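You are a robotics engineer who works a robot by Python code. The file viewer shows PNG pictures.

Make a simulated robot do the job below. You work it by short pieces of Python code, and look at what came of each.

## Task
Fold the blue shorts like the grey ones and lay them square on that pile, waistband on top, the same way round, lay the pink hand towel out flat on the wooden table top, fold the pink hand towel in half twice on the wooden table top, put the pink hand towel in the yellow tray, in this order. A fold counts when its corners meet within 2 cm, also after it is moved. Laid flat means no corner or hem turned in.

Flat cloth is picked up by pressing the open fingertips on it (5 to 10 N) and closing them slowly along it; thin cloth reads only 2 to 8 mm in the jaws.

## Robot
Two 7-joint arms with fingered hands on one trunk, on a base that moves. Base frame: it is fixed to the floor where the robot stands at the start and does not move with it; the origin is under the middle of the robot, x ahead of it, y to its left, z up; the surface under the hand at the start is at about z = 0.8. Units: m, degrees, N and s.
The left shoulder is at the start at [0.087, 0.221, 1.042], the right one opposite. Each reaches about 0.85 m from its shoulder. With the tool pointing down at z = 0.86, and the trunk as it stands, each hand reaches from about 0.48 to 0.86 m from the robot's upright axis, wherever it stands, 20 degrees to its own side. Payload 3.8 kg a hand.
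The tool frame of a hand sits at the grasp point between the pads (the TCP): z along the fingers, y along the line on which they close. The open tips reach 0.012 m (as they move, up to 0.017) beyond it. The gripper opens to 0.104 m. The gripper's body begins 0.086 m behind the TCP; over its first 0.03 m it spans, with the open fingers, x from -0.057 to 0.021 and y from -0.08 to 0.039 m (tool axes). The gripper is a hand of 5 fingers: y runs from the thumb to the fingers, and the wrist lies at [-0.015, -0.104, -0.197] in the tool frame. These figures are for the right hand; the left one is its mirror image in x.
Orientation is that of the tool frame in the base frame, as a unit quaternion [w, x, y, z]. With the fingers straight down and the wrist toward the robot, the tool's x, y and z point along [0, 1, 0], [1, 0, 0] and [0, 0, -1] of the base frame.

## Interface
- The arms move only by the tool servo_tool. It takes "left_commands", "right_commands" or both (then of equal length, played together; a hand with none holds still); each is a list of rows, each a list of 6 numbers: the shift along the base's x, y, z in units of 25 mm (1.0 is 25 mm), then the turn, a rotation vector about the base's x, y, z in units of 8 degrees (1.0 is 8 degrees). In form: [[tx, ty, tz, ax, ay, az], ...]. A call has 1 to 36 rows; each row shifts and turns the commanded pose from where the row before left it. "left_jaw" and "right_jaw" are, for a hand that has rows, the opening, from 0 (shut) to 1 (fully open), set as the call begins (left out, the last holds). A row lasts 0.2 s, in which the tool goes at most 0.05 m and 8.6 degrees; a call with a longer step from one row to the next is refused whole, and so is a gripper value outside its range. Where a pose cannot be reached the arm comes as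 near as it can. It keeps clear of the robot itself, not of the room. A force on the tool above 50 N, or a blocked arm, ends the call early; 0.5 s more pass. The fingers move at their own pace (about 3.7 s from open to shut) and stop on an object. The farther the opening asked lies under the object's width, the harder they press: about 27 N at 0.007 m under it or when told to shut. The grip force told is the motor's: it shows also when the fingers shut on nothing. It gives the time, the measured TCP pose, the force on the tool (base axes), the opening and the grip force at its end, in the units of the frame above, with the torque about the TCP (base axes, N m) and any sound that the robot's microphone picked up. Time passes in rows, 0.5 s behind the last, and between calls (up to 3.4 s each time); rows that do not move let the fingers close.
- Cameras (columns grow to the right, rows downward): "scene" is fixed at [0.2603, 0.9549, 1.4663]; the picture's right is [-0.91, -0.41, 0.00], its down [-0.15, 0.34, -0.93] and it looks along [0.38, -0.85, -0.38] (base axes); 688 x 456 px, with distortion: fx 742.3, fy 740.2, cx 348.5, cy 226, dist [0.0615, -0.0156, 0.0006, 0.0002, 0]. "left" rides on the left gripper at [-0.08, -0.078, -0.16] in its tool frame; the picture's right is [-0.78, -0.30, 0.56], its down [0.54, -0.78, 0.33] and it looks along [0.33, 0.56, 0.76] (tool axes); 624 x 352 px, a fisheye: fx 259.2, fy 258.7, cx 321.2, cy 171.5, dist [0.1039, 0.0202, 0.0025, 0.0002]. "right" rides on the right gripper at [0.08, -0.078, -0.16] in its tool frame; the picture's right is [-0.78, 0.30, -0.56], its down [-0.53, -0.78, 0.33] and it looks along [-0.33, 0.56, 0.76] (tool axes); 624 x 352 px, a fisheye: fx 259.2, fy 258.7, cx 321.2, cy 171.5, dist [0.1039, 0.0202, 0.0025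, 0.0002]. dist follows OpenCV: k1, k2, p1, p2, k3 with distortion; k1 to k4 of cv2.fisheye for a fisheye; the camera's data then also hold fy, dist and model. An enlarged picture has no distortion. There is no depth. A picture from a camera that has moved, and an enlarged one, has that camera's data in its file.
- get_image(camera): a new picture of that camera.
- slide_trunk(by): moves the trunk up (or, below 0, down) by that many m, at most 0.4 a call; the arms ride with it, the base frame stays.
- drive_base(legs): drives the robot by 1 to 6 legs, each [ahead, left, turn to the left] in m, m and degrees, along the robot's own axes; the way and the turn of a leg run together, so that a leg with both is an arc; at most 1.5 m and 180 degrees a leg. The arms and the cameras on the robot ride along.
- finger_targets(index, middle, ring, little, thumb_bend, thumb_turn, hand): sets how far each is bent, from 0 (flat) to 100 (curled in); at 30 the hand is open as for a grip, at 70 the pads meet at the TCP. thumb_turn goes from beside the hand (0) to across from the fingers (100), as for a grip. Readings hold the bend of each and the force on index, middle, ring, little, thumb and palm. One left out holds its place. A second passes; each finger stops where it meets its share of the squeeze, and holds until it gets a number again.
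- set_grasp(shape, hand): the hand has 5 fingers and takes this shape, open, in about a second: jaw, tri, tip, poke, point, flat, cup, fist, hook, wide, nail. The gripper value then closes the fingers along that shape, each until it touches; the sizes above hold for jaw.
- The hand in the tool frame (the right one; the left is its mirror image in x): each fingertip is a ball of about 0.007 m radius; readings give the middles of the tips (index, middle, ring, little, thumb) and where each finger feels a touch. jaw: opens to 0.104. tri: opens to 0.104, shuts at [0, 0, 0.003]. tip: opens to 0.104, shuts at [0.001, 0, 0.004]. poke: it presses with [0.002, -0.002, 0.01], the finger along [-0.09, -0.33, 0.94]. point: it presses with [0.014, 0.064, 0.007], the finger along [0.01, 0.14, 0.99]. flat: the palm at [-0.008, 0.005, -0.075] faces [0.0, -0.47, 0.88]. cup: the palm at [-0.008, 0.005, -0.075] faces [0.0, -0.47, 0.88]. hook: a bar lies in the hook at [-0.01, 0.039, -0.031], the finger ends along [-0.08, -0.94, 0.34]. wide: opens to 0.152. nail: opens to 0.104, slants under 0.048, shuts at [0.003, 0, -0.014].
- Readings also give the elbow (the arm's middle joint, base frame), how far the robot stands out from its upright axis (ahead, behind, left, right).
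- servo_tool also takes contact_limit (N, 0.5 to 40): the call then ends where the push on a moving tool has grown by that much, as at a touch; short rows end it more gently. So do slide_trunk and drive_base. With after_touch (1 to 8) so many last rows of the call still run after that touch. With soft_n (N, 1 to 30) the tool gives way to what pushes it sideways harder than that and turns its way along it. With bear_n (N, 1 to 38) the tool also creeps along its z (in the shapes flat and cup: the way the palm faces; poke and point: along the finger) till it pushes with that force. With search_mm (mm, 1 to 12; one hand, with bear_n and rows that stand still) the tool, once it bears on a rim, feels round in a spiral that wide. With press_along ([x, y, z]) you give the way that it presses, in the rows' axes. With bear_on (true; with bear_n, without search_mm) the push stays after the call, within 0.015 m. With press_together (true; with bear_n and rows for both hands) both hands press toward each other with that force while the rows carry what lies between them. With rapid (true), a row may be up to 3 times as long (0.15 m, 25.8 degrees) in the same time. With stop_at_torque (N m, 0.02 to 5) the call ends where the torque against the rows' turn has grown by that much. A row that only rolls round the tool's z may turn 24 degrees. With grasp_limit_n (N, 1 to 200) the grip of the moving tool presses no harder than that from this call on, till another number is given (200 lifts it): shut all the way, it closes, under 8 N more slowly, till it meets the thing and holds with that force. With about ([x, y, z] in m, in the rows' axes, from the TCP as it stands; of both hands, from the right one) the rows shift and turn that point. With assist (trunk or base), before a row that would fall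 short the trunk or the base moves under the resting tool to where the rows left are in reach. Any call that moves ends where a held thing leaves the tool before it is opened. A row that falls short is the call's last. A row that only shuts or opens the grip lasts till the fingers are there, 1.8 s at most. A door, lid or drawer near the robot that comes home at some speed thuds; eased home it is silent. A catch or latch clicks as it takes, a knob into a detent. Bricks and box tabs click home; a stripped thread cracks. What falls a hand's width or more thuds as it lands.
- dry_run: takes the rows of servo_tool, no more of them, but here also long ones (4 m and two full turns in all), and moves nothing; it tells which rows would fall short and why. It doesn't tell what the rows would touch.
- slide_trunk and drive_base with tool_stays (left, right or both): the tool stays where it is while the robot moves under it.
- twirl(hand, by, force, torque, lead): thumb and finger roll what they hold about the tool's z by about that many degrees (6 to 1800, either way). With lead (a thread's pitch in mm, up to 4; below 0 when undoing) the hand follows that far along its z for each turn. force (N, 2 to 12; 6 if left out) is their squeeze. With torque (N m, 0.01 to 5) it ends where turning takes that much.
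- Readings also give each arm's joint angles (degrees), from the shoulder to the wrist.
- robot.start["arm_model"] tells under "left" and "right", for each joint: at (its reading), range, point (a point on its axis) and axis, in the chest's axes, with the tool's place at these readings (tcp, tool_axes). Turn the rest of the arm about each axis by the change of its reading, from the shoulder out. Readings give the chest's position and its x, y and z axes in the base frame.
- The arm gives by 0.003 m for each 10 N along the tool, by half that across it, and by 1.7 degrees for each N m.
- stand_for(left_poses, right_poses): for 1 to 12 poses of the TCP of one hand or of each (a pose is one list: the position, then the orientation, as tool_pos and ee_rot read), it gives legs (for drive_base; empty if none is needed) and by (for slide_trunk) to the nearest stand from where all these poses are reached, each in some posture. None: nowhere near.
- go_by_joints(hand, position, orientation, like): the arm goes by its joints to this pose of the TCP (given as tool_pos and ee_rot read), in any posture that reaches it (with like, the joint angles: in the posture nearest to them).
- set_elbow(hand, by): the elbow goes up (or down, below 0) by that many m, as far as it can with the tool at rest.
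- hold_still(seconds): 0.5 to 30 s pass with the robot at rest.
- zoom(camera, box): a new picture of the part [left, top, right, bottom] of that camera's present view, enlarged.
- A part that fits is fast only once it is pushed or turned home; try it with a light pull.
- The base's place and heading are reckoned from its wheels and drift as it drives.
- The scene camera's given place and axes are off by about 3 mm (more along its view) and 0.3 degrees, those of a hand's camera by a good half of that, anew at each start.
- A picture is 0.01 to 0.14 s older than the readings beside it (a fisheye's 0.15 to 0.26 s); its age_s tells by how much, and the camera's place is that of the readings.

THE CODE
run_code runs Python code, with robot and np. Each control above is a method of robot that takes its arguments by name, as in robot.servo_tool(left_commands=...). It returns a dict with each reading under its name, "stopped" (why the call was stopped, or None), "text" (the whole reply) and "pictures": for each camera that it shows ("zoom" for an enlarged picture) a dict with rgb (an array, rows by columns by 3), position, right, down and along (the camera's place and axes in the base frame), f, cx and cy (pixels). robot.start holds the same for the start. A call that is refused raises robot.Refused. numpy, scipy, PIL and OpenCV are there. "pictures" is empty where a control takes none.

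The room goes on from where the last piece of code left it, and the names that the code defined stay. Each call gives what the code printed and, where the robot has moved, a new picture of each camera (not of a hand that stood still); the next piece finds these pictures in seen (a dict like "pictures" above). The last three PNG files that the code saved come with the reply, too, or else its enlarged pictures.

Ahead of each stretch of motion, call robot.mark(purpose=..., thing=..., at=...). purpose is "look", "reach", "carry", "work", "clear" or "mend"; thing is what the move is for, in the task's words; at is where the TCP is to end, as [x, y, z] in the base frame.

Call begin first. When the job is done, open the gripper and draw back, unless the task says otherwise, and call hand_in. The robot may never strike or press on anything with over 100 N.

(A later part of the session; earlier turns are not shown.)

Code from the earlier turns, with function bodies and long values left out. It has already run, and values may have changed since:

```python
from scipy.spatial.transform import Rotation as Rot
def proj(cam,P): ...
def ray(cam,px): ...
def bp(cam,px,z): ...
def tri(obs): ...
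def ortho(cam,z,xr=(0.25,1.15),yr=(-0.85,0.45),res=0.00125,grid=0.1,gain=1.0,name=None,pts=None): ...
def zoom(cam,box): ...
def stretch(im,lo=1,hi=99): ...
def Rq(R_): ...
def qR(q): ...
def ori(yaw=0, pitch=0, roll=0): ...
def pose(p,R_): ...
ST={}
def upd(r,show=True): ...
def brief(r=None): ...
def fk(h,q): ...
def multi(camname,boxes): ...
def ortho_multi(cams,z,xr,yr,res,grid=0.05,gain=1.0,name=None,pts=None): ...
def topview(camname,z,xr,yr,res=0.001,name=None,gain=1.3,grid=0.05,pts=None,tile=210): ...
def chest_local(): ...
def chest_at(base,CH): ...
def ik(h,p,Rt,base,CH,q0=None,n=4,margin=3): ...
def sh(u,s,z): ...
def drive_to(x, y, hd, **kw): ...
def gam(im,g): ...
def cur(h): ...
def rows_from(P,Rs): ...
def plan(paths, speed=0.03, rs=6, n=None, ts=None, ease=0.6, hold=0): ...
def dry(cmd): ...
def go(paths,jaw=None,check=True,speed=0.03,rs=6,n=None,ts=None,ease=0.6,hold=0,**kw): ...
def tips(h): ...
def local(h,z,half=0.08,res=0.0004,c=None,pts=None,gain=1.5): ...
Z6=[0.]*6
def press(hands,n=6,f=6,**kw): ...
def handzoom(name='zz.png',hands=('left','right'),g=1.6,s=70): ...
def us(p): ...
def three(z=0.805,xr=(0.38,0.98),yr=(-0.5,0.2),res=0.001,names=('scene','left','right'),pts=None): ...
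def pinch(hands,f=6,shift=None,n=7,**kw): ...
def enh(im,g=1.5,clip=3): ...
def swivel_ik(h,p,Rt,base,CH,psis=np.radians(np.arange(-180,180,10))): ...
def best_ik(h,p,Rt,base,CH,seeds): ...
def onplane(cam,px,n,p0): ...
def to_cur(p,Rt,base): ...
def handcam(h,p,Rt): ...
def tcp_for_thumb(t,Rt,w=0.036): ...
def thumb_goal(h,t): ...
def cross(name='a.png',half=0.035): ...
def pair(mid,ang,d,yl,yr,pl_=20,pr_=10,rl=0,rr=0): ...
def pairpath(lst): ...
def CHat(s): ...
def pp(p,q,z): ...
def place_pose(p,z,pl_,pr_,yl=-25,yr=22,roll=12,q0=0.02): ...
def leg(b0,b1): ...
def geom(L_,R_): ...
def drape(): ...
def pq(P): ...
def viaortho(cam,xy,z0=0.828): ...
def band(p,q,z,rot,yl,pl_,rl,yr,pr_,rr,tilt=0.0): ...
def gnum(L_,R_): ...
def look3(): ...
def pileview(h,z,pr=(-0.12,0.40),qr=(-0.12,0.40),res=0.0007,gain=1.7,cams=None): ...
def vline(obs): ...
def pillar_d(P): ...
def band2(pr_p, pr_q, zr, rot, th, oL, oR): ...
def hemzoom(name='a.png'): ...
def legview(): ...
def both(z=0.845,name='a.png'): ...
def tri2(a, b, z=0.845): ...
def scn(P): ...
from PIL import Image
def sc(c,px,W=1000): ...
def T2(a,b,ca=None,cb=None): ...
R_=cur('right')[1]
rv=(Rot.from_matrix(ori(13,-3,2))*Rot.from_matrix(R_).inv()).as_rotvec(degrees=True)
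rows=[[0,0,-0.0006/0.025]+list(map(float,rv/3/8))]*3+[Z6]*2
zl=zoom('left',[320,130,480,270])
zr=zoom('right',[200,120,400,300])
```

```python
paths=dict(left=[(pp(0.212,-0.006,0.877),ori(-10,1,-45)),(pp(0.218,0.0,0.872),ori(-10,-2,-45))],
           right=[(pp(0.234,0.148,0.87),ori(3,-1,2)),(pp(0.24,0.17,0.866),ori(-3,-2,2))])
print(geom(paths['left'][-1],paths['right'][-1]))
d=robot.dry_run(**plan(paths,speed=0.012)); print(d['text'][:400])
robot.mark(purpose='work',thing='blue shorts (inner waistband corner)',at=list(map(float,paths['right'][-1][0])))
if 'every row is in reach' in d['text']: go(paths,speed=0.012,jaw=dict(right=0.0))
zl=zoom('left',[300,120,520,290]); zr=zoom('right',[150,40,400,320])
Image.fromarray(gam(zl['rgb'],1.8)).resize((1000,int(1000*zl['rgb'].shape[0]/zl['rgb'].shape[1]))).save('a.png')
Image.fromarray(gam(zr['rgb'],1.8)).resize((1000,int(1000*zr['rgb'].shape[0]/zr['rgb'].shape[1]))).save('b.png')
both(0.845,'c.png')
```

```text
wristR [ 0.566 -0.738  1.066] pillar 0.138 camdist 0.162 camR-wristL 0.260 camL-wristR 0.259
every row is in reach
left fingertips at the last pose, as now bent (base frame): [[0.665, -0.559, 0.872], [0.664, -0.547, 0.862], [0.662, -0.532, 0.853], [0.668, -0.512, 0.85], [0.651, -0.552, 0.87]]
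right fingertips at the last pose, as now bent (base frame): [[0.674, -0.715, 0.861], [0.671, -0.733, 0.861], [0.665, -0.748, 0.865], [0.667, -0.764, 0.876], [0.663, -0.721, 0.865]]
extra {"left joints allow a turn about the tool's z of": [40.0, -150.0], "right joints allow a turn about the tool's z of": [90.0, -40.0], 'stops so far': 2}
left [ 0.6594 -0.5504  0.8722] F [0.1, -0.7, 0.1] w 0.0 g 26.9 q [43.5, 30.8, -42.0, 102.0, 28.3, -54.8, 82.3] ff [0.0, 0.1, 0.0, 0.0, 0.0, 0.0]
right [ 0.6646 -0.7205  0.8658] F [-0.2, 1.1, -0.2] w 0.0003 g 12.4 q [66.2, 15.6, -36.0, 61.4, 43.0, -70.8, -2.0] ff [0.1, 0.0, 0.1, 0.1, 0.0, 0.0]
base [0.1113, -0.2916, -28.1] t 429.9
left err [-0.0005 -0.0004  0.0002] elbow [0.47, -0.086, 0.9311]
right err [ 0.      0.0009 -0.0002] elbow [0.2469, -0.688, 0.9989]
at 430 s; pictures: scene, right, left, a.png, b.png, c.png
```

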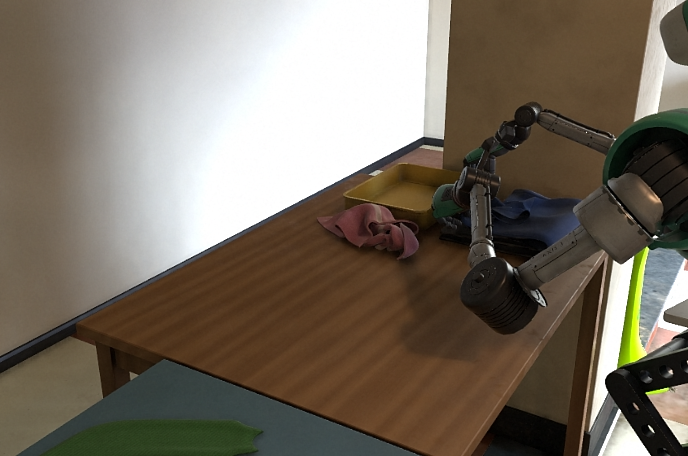

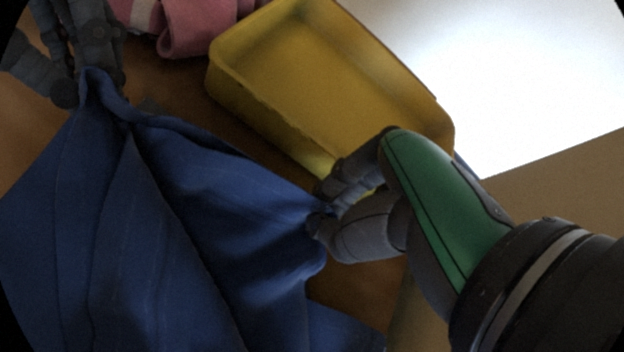

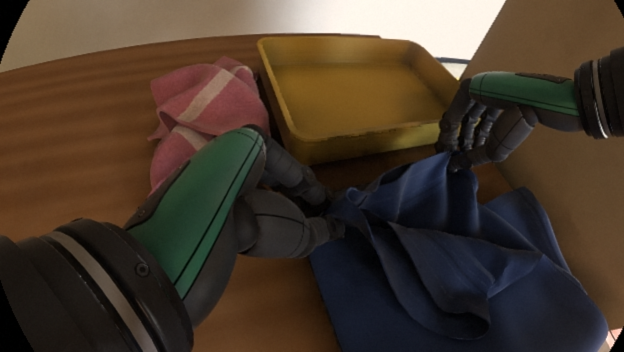

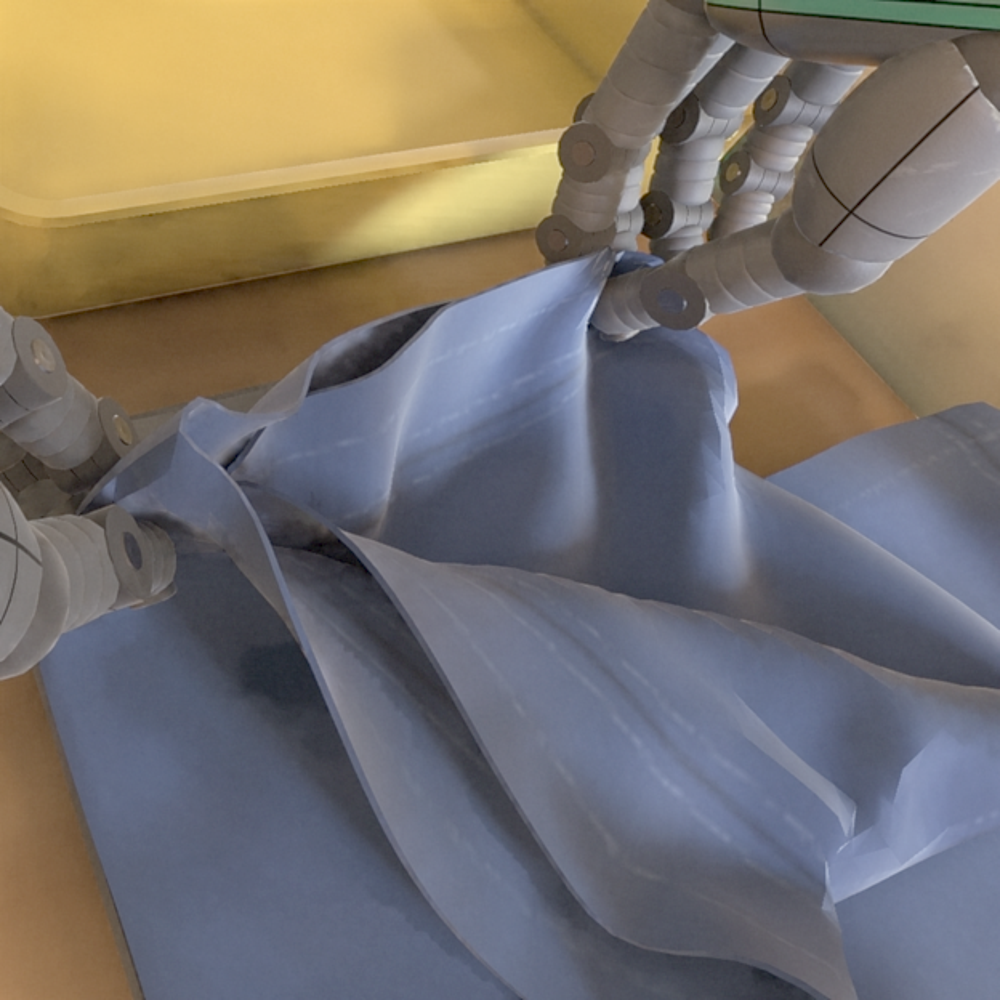

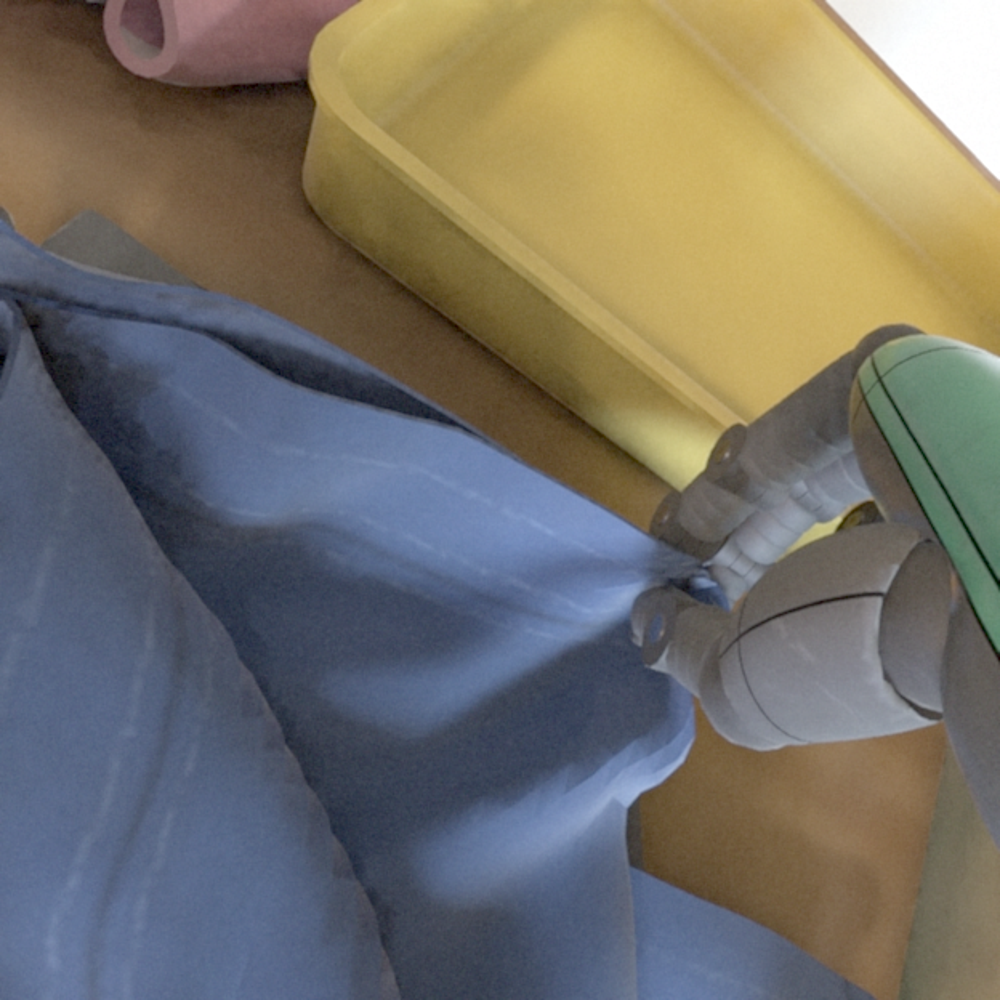

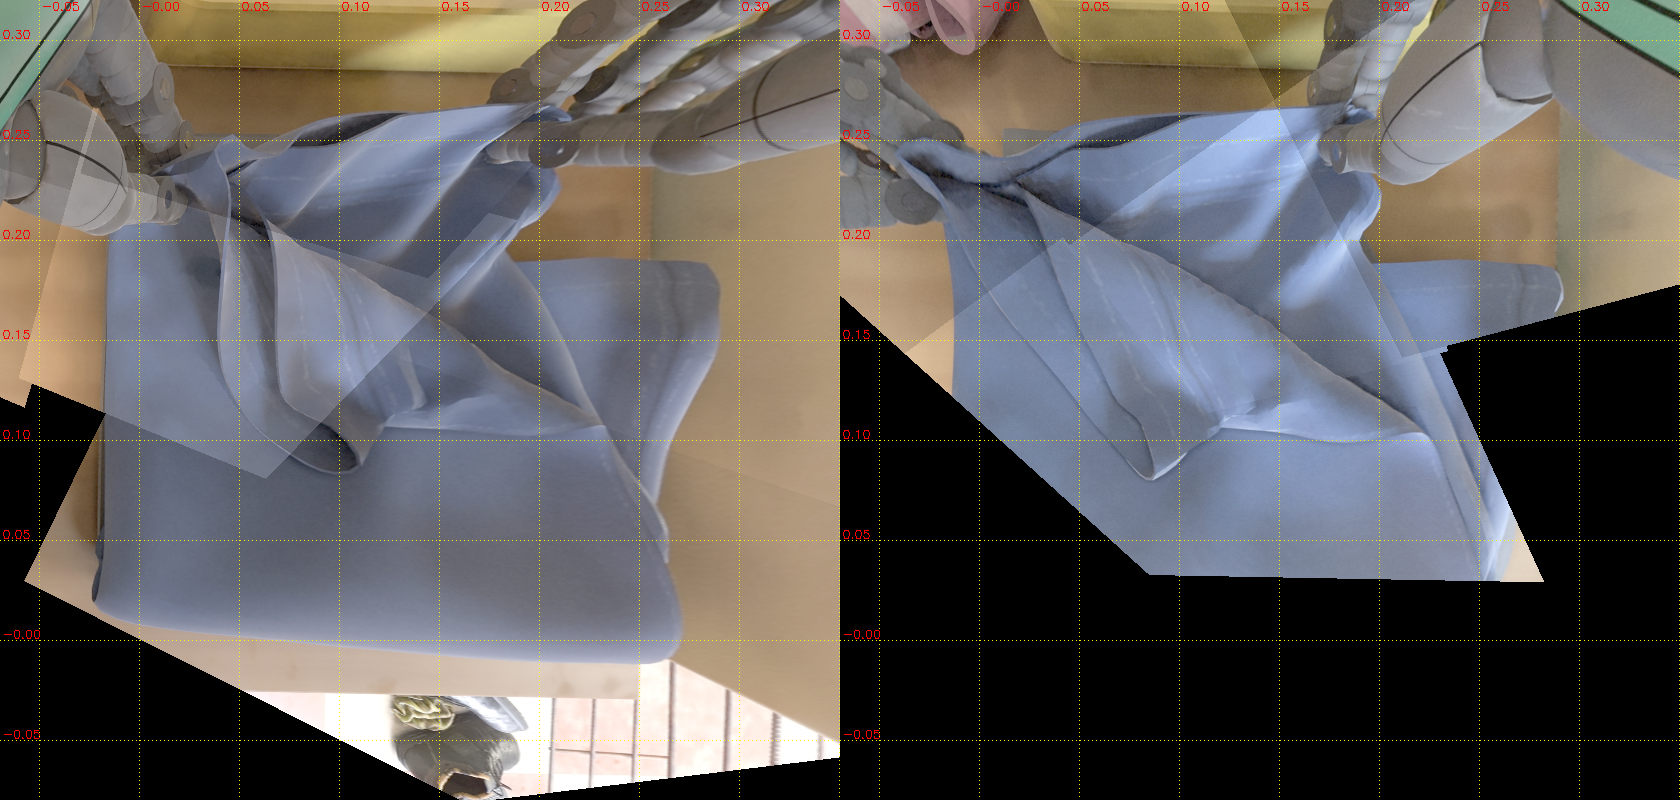

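```python
paths=dict(left=[(pp(0.217,0.0,0.869),ori(-10,-2,-45)),(pp(0.216,0.001,0.866),ori(-10,-2,-45))],
           right=[(pp(0.25,0.17,0.862),ori(-5,-2,2)),(pp(0.253,0.171,0.85),ori(-5,-2,2))])
d=robot.dry_run(**plan(paths,speed=0.008)); print(d['text'][:400])
robot.mark(purpose='carry',thing='blue shorts (inner waistband corner)',at=list(map(float,paths['right'][-1][0])))
if 'every row is in reach' in d['text']: go(paths,speed=0.008,contact_limit=6)
zl=zoom('left',[300,120,520,290]); zr=zoom('right',[150,40,400,320])
Image.fromarray(gam(zl['rgb'],1.8)).resize((1000,int(1000*zl['rgb'].shape[0]/zl['rgb'].shape[1]))).save('a.png')
Image.fromarray(gam(zr['rgb'],1.8)).resize((1000,int(1000*zr['rgb'].shape[0]/zr['rgb'].shape[1]))).save('b.png')
both(0.84,'c.png')
```

```text
every row is in reach
left fingertips at the last pose, as now bent (base frame): [[0.664, -0.56, 0.866], [0.662, -0.547, 0.856], [0.661, -0.532, 0.847], [0.666, -0.513, 0.844], [0.649, -0.553, 0.864]]
right fingertips at the last pose, as now bent (base frame): [[0.687, -0.719, 0.845], [0.683, -0.736, 0.845], [0.676, -0.751, 0.849], [0.677, -0.767, 0.861], [0.676, -0.724, 0.849]]
extra {"left joints allow a turn about the tool's z of": [40.0, -150.0], "right joints allow a turn about the tool's z of": [70.0, -30.0], 'stops so far': 2}
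left [ 0.658  -0.5509  0.8659] F [0.4, -1.1, 0.2] w 0.0 g 26.9 q [43.2, 30.5, -42.4, 101.7, 27.3, -54.7, 82.4] ff [0.0, 0.0, 0.1, 0.1, 0.0, 0.1]
right [ 0.6778 -0.7242  0.8507] F [-1.1, 1.5, 0.9] w 0.0009 g 18.7 q [67.8, 12.9, -36.7, 54.8, 41.4, -67.6, -2.2] ff [0.0, 0.1, 0.0, 0.1, 0.1, 0.0]
base [0.1113, -0.2916, -28.1] t 431.7
left err [ 0.0002 -0.0001 -0.0001] elbow [0.469, -0.087, 0.9291]
right err [ 0.0004 -0.0005  0.0007] elbow [0.2592, -0.6781, 1.004]
at 432 s; pictures: scene, right, left, a.png, b.png, c.png
```

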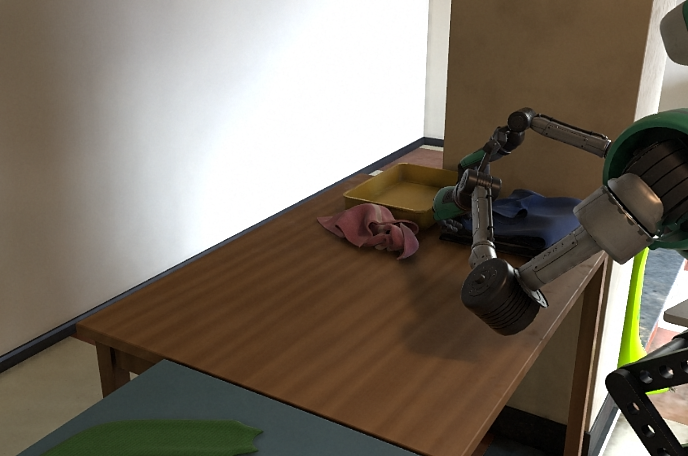

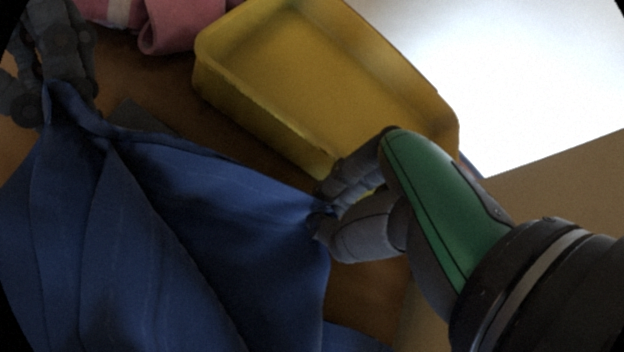

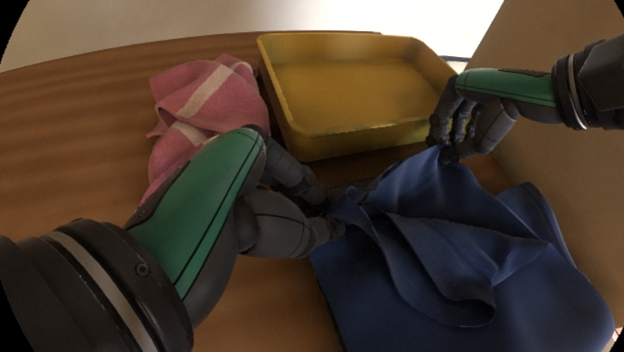

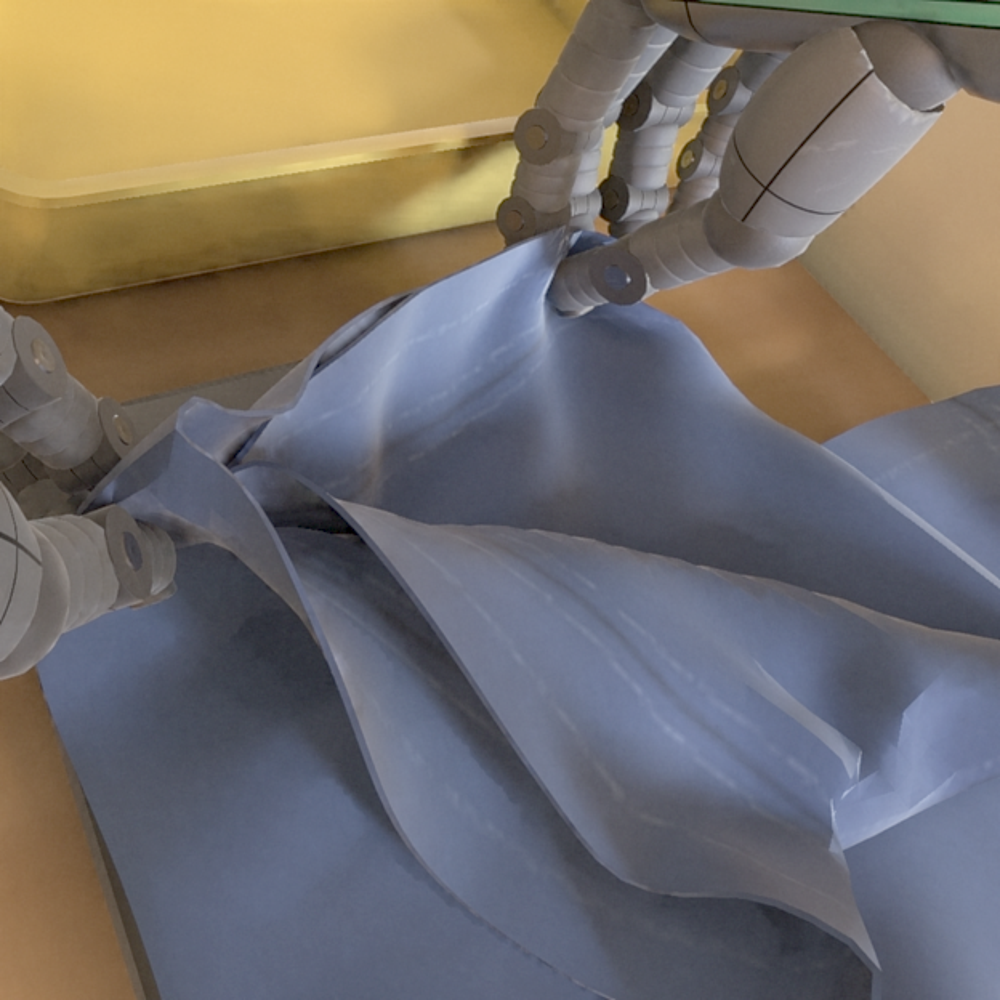

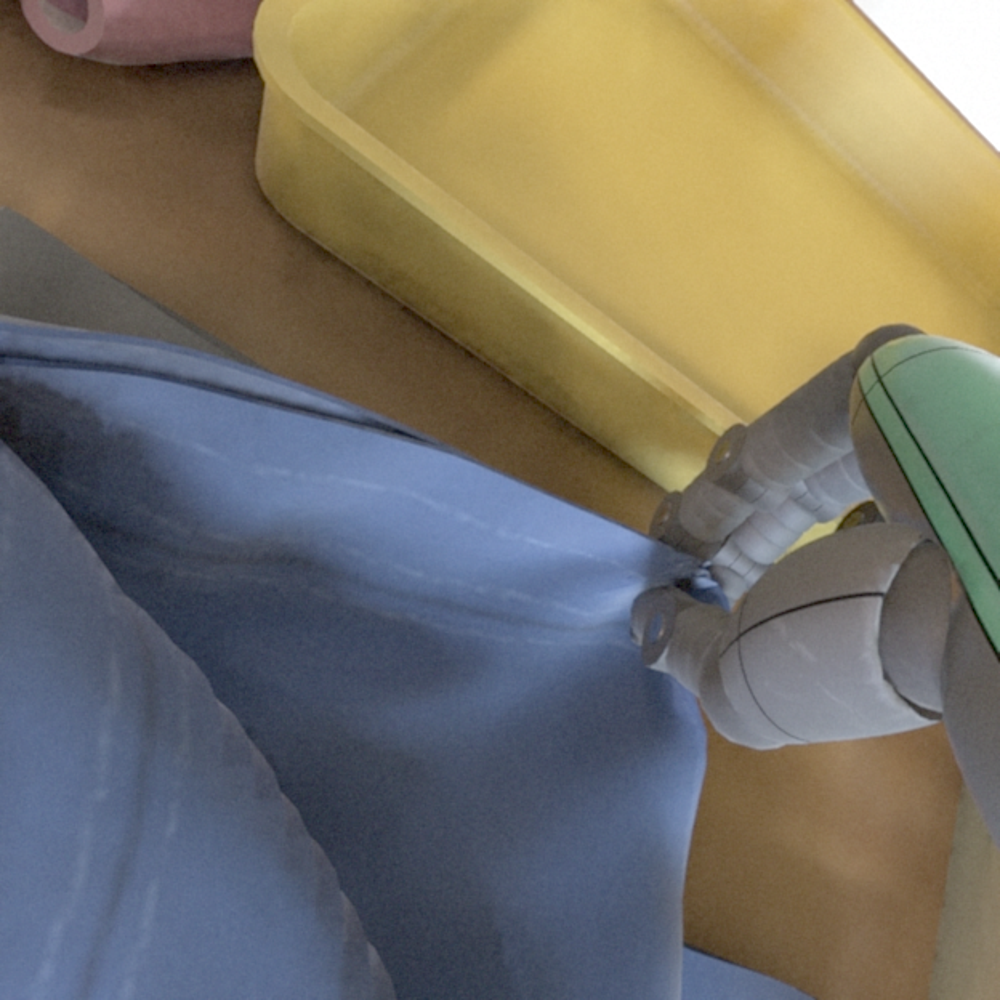

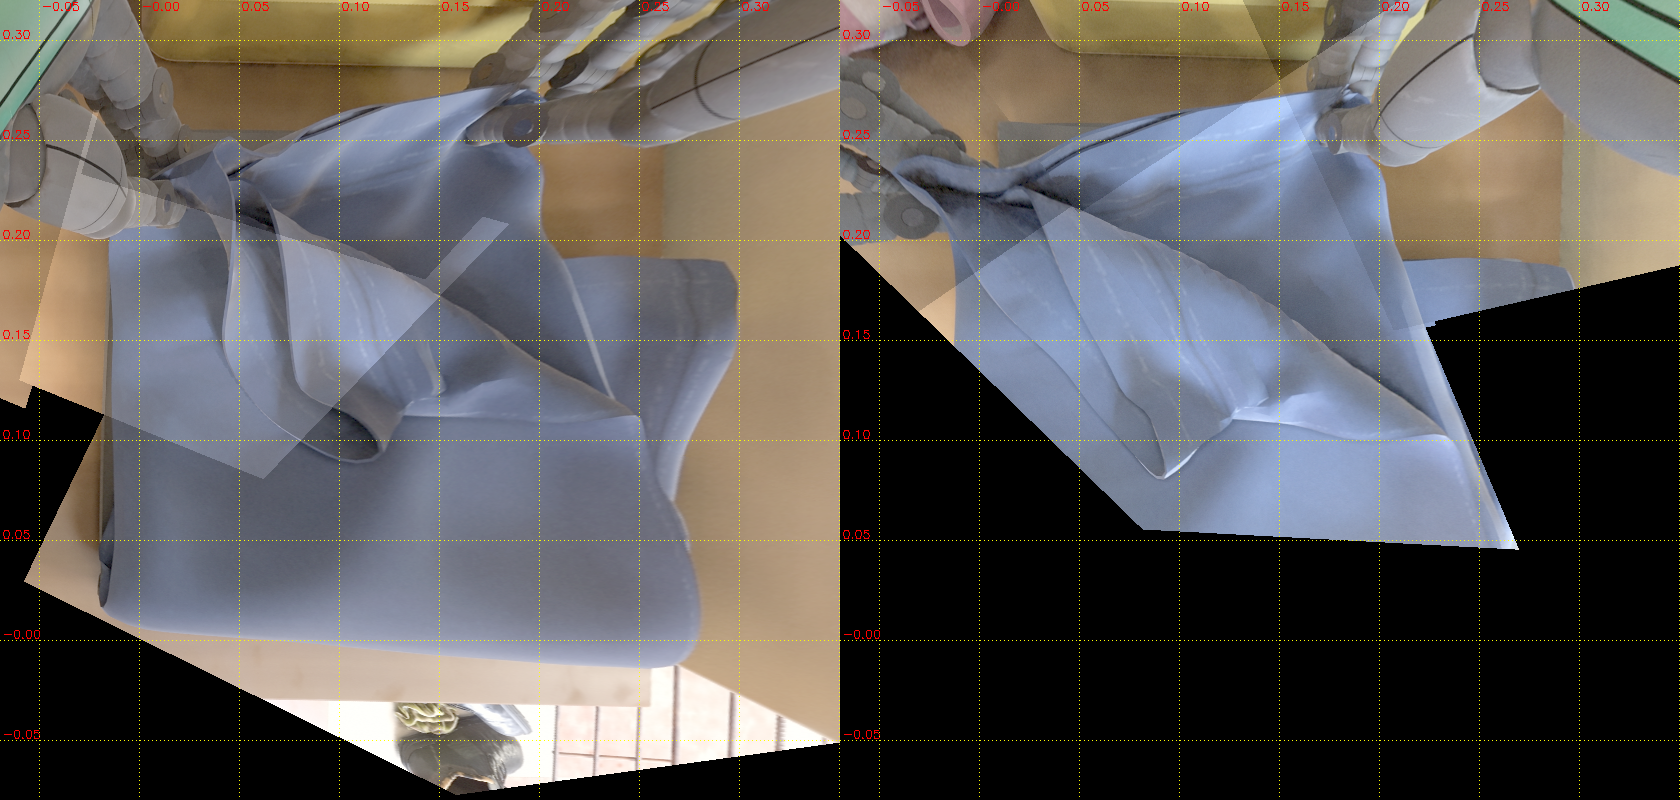

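```python
robot.mark(purpose='clear',thing='blue shorts (inner waistband corner)',at=list(map(float,pp(0.245,0.171,0.9))))
go(dict(right=[(pp(0.252,0.171,0.851),ori(-5,-2,2))]),jaw=dict(right=0.22),n=5,hold=1)
paths=dict(right=[(pp(0.248,0.173,0.895),ori(-5,0,2)),(pp(0.18,0.16,0.935),ori(-15,3,6)),(pp(0.10,0.115,0.925),ori(-28,6,10))])
print(geom(cur('left'),paths['right'][-1]))
print(geom(cur('left'),(pp(0.095,0.10,0.86),ori(-35,6,10))))
d=robot.dry_run(**plan(paths,speed=0.025)); print(d['text'][:300])
robot.mark(purpose='reach',thing='blue shorts (outer waistband corner)',at=list(map(float,paths['right'][-1][0])))
if 'every row is in reach' in d['text']: go(paths,speed=0.025,jaw=dict(right=0.35))
zl=zoom('left',[330,120,560,350]); zr=zoom('right',[180,100,420,350])
Image.fromarray(gam(zl['rgb'],1.8)).resize((1000,int(1000*zl['rgb'].shape[0]/zl['rgb'].shape[1]))).save('a.png')
Image.fromarray(gam(zr['rgb'],1.8)).resize((1000,int(1000*zr['rgb'].shape[0]/zr['rgb'].shape[1]))).save('b.png')
both(0.845,'c.png')
```

```text
extra {"right joints allow a turn about the tool's z of": [80.0, -30.0], 'stops so far': 2}
left [ 0.6581 -0.5508  0.8659] F [0.1, 0.1, 0.5] w 0.0 g 26.7 q [43.2, 30.5, -42.4, 101.8, 27.4, -54.8, 82.4] ff [0.0, 0.0, 0.0, 0.0, 0.0, 0.0]
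right [ 0.6767 -0.724   0.8505] F [-0.1, 0.1, 0.4] w 0.0231 g 0.2 q [67.6, 13.0, -36.7, 55.3, 41.3, -67.7, -2.0] ff [0.0, 0.0, 0.1, 0.0, 0.0, 0.0]
base [0.1113, -0.2916, -28.1] t 433.7
right err [ 0.0003 -0.0004 -0.0005] elbow [0.2581, -0.6789, 1.003]
wristR [ 0.399 -0.638  1.104] pillar 0.215 camdist 0.157 camR-wristL 0.228 camL-wristR 0.259
wristR [ 0.398 -0.606  1.039] pillar 0.246 camdist 0.132 camR-wristL 0.189 camL-wristR 0.233
every row is in reach
right fingertips at the last pose, as now bent (base frame): [[0.55, -0.656, 0.924], [0.543, -0.67, 0.921], [0.534, -0.686, 0.922], [0.528, -0.7, 0.932], [0.513, -0.643, 0.92]]
extra {"right joints allow a turn about the tool's z of": [40.0, -210.0], 'stops so far': 2}
left [ 0.6582 -0.5507  0.8659] F [0.1, 0.1, 0.6] w 0.0 g 27.3 q [43.2, 30.5, -42.4, 101.8, 27.4, -54.9, 82.4] ff [0.1, 0.0, 0.0, 0.1, 0.0, 0.0]
right [ 0.5304 -0.6514  0.9254] F [-0.2, 0.1, 0.4] w 0.0354 g 0.0 q [41.6, 31.3, -29.1, 119.3, 26.7, -87.7, 44.5] ff [0.0, 0.0, 0.0, 0.1, 0.0, 0.0]
base [0.1113, -0.2916, -28.1] t 436.4
right err [-0.0005  0.0011  0.0004] elbow [0.1279, -0.7132, 0.93]
at 436 s; pictures: scene, right, a.png, b.png, c.png
```

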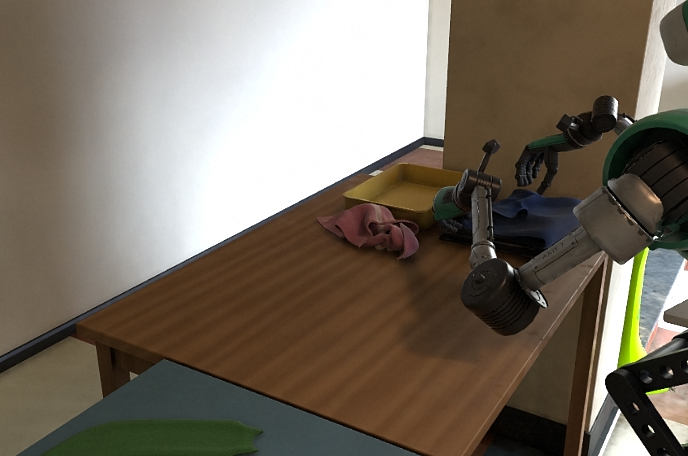

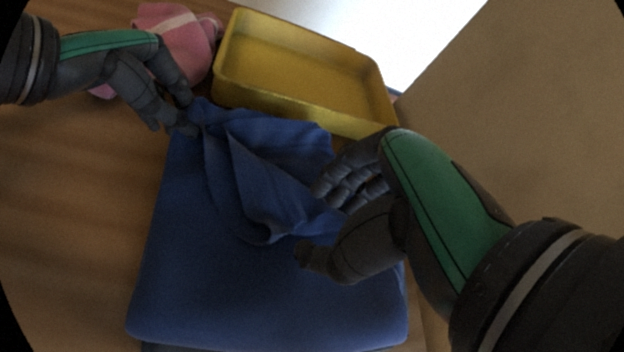

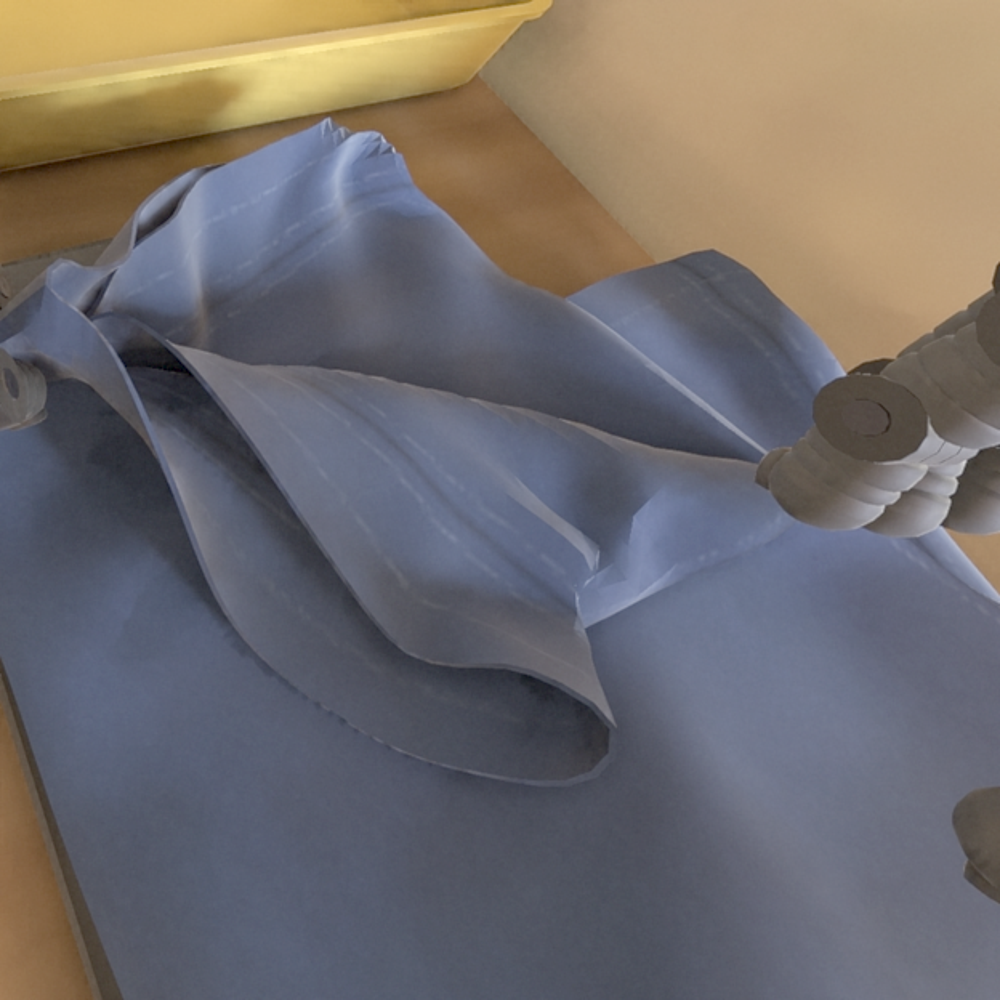

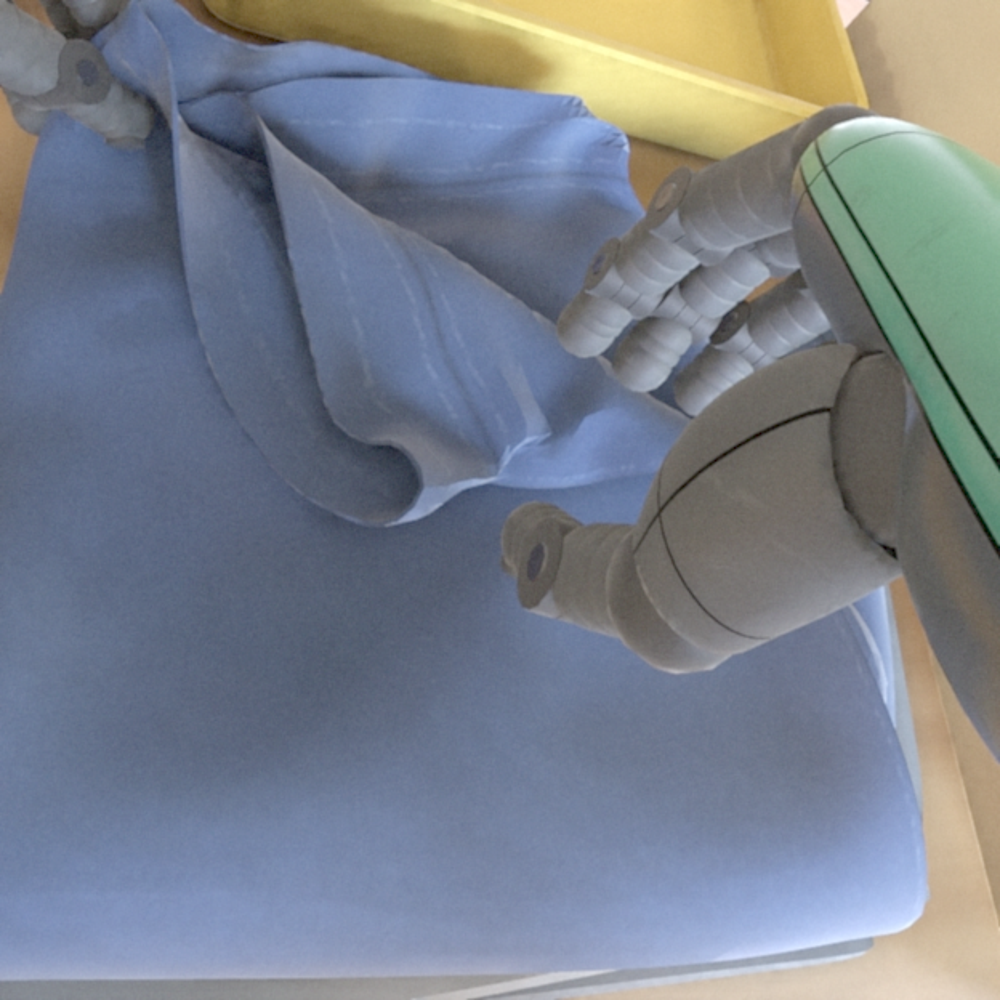

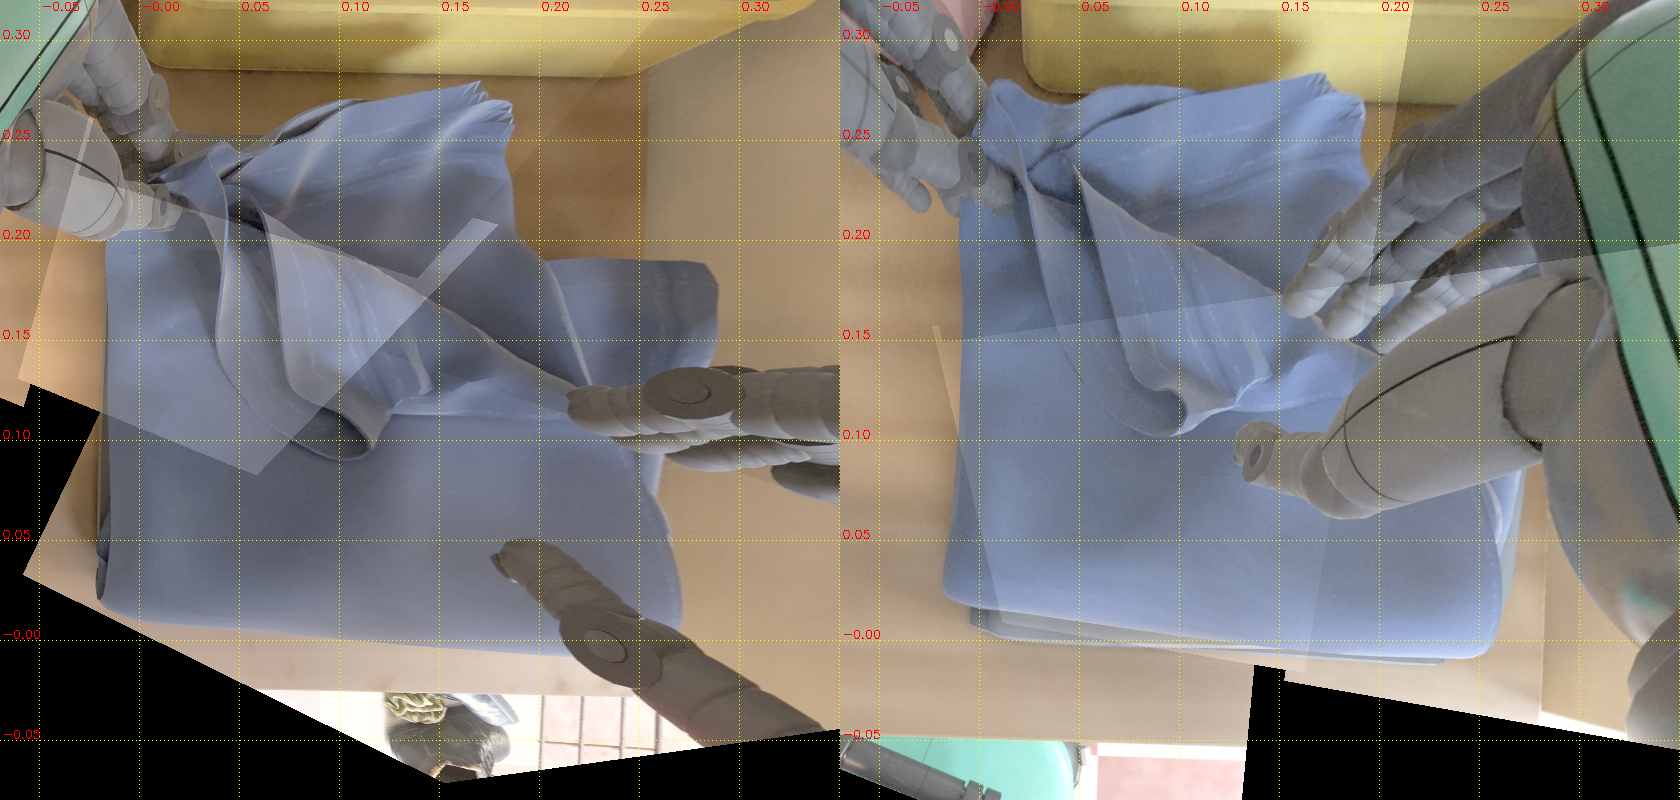

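```python
print('corner',T2((613,727),(421,488)))
print('band bottom side',T2((582,625),(497,478)))
print('kink',T2((598,562),(549,437)))
print('kink2',T2((635,513),(582,420)))
print('index tip',T2((830,480),(590,325)), tips('right')[0], pq(tips('right')[0]))
print('T corner a',T2((330,118),(580,97)))
print('T corner b',T2((392,148),(627,135)))
print('upper layer start',T2((168,342),(260,117)))
for px in [(385,525),(320,505),(250,440),(205,350),(350,435),(395,445),(325,400)]:
    print(px,[tuple(map(float,pq(bp(zr,sc(zr,px),z)))) for z in(0.85,0.86,0.87,0.88)])
for px in [(560,784),(470,772),(330,710),(215,600),(410,655),(510,668)]:
    print('L',px,[tuple(map(float,pq(bp(zl,sc(zl,px),z)))) for z in(0.85,0.86,0.87,0.88)])
zs=zoom('scene',[480,170,570,240]); Image.fromarray(gam(zs['rgb'],1.9)).resize((1000,int(1000*zs['rgb'].shape[0]/zs['rgb'].shape[1]))).save('a.png')
```

```text
corner ((0.103, 0.094), 0.87, array([0.0016, 0.0016]))
band bottom side ((0.115, 0.125), 0.847, array([0.0011, 0.0011]))
kink ((0.126, 0.14), 0.852, array([0.0028, 0.0028]))
kink2 ((0.131, 0.149), 0.859, array([0.0006, 0.0006]))
index tip ((0.128, 0.121), 0.921, array([0.0006, 0.0006])) [ 0.55580305 -0.65776636  0.92533218] [0.125 0.118]
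T corner a ((0.28, 0.17), 0.847, array([0.0015, 0.0015]))
T corner b ((0.263, 0.189), 0.846, array([0.0035, 0.0035]))
upper layer start ((0.207, 0.044), 0.876, array([0.003, 0.003]))
(385, 525) [(0.1, 0.092), (0.097, 0.089), (0.094, 0.086), (0.091, 0.084)]
(320, 505) [(0.105, 0.074), (0.102, 0.072), (0.099, 0.07), (0.096, 0.068)]
(250, 440) [(0.122, 0.055), (0.118, 0.054), (0.114, 0.053), (0.11, 0.052)]
(205, 350) [(0.146, 0.041), (0.142, 0.041), (0.137, 0.04), (0.132, 0.04)]
(350, 435) [(0.125, 0.081), (0.121, 0.079), (0.117, 0.077), (0.113, 0.075)]
(395, 445) [(0.123, 0.094), (0.119, 0.091), (0.115, 0.089), (0.111, 0.086)]
(325, 400) [(0.135, 0.074), (0.13, 0.072), (0.126, 0.07), (0.122, 0.068)]
L (560, 784) [(0.093, 0.089), (0.096, 0.082), (0.099, 0.074), (0.102, 0.066)]
L (470, 772) [(0.103, 0.071), (0.105, 0.064), (0.108, 0.057), (0.11, 0.05)]
L (330, 710) [(0.123, 0.048), (0.125, 0.042), (0.126, 0.036), (0.127, 0.03)]
L (215, 600) [(0.151, 0.035), (0.151, 0.03), (0.151, 0.024), (0.151, 0.019)]
L (410, 655) [(0.125, 0.073), (0.127, 0.066), (0.128, 0.059), (0.129, 0.052)]
L (510, 668) [(0.114, 0.095), (0.116, 0.087), (0.118, 0.079), (0.12, 0.071)]
at 436 s; pictures: a.png
```

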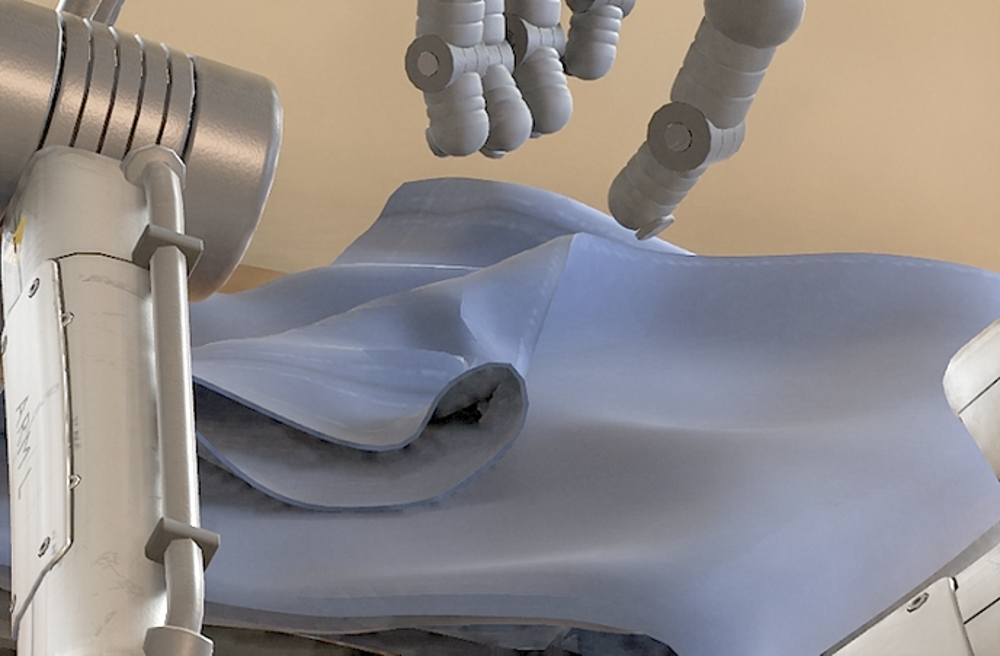

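```python
o=ori(-24,6,6)
paths=dict(right=[(pp(0.102,0.097,0.895),o),(pp(0.106,0.097,0.859),o)])
print(geom(cur('left'),paths['right'][-1]))
d=robot.dry_run(**plan(paths,speed=0.015)); print(d['text'][:300])
robot.mark(purpose='reach',thing='blue shorts (outer waistband corner)',at=list(map(float,paths['right'][-1][0])))
if 'every row is in reach' in d['text']: go(paths,speed=0.015,jaw=dict(right=0.38))
print([ (tuple(map(float,pq(t))),round(float(t[2]),3)) for t in tips('right')])
zl=zoom('left',[400,220,560,350]); zr=zoom('right',[240,140,400,290])
Image.fromarray(gam(zl['rgb'],1.8)).resize((900,int(900*zl['rgb'].shape[0]/zl['rgb'].shape[1]))).save('a.png')
Image.fromarray(gam(zr['rgb'],1.8)).resize((900,int(900*zr['rgb'].shape[0]/zr['rgb'].shape[1]))).save('b.png')
zs=zoom('scene',[480,170,570,240]); Image.fromarray(gam(zs['rgb'],1.9)).resize((1000,int(1000*zs['rgb'].shape[0]/zs['rgb'].shape[1]))).save('c.png')
```

```text
wristR [ 0.411 -0.617  1.041] pillar 0.237 camdist 0.133 camR-wristL 0.188 camL-wristR 0.229
every row is in reach
right fingertips at the last pose, as now bent (base frame): [[0.564, -0.641, 0.858], [0.558, -0.656, 0.856], [0.551, -0.672, 0.858], [0.546, -0.686, 0.869], [0.515, -0.626, 0.853]]
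extra {"right joints allow a turn about the tool's z of": [80.0, -210.0], 'stops so far': 2}
left [ 0.658  -0.5508  0.866 ] F [0.3, 0.0, 0.7] w 0.0 g 27.0 q [43.2, 30.5, -42.4, 101.9, 27.4, -54.9, 82.4] ff [0.0, 0.0, 0.1, 0.0, 0.0, 0.1]
right [ 0.5389 -0.6358  0.8587] F [-0.3, -0.6, 0.9] w 0.0393 g 0.0 q [37.9, 30.5, -35.4, 114.8, 21.3, -80.3, 41.7] ff [0.0, 0.1, 0.0, 0.0, 0.0, 0.0]
base [0.1113, -0.2916, -28.1] t 438.2
right err [ 0.0002 -0.0006 -0.0003] elbow [0.119, -0.701, 0.9169]
[((0.134, 0.101), 0.858), ((0.129, 0.116), 0.856), ((0.124, 0.133), 0.859), ((0.119, 0.147), 0.869), ((0.08, 0.089), 0.853)]
at 438 s; pictures: scene, right, a.png, b.png, c.png
```

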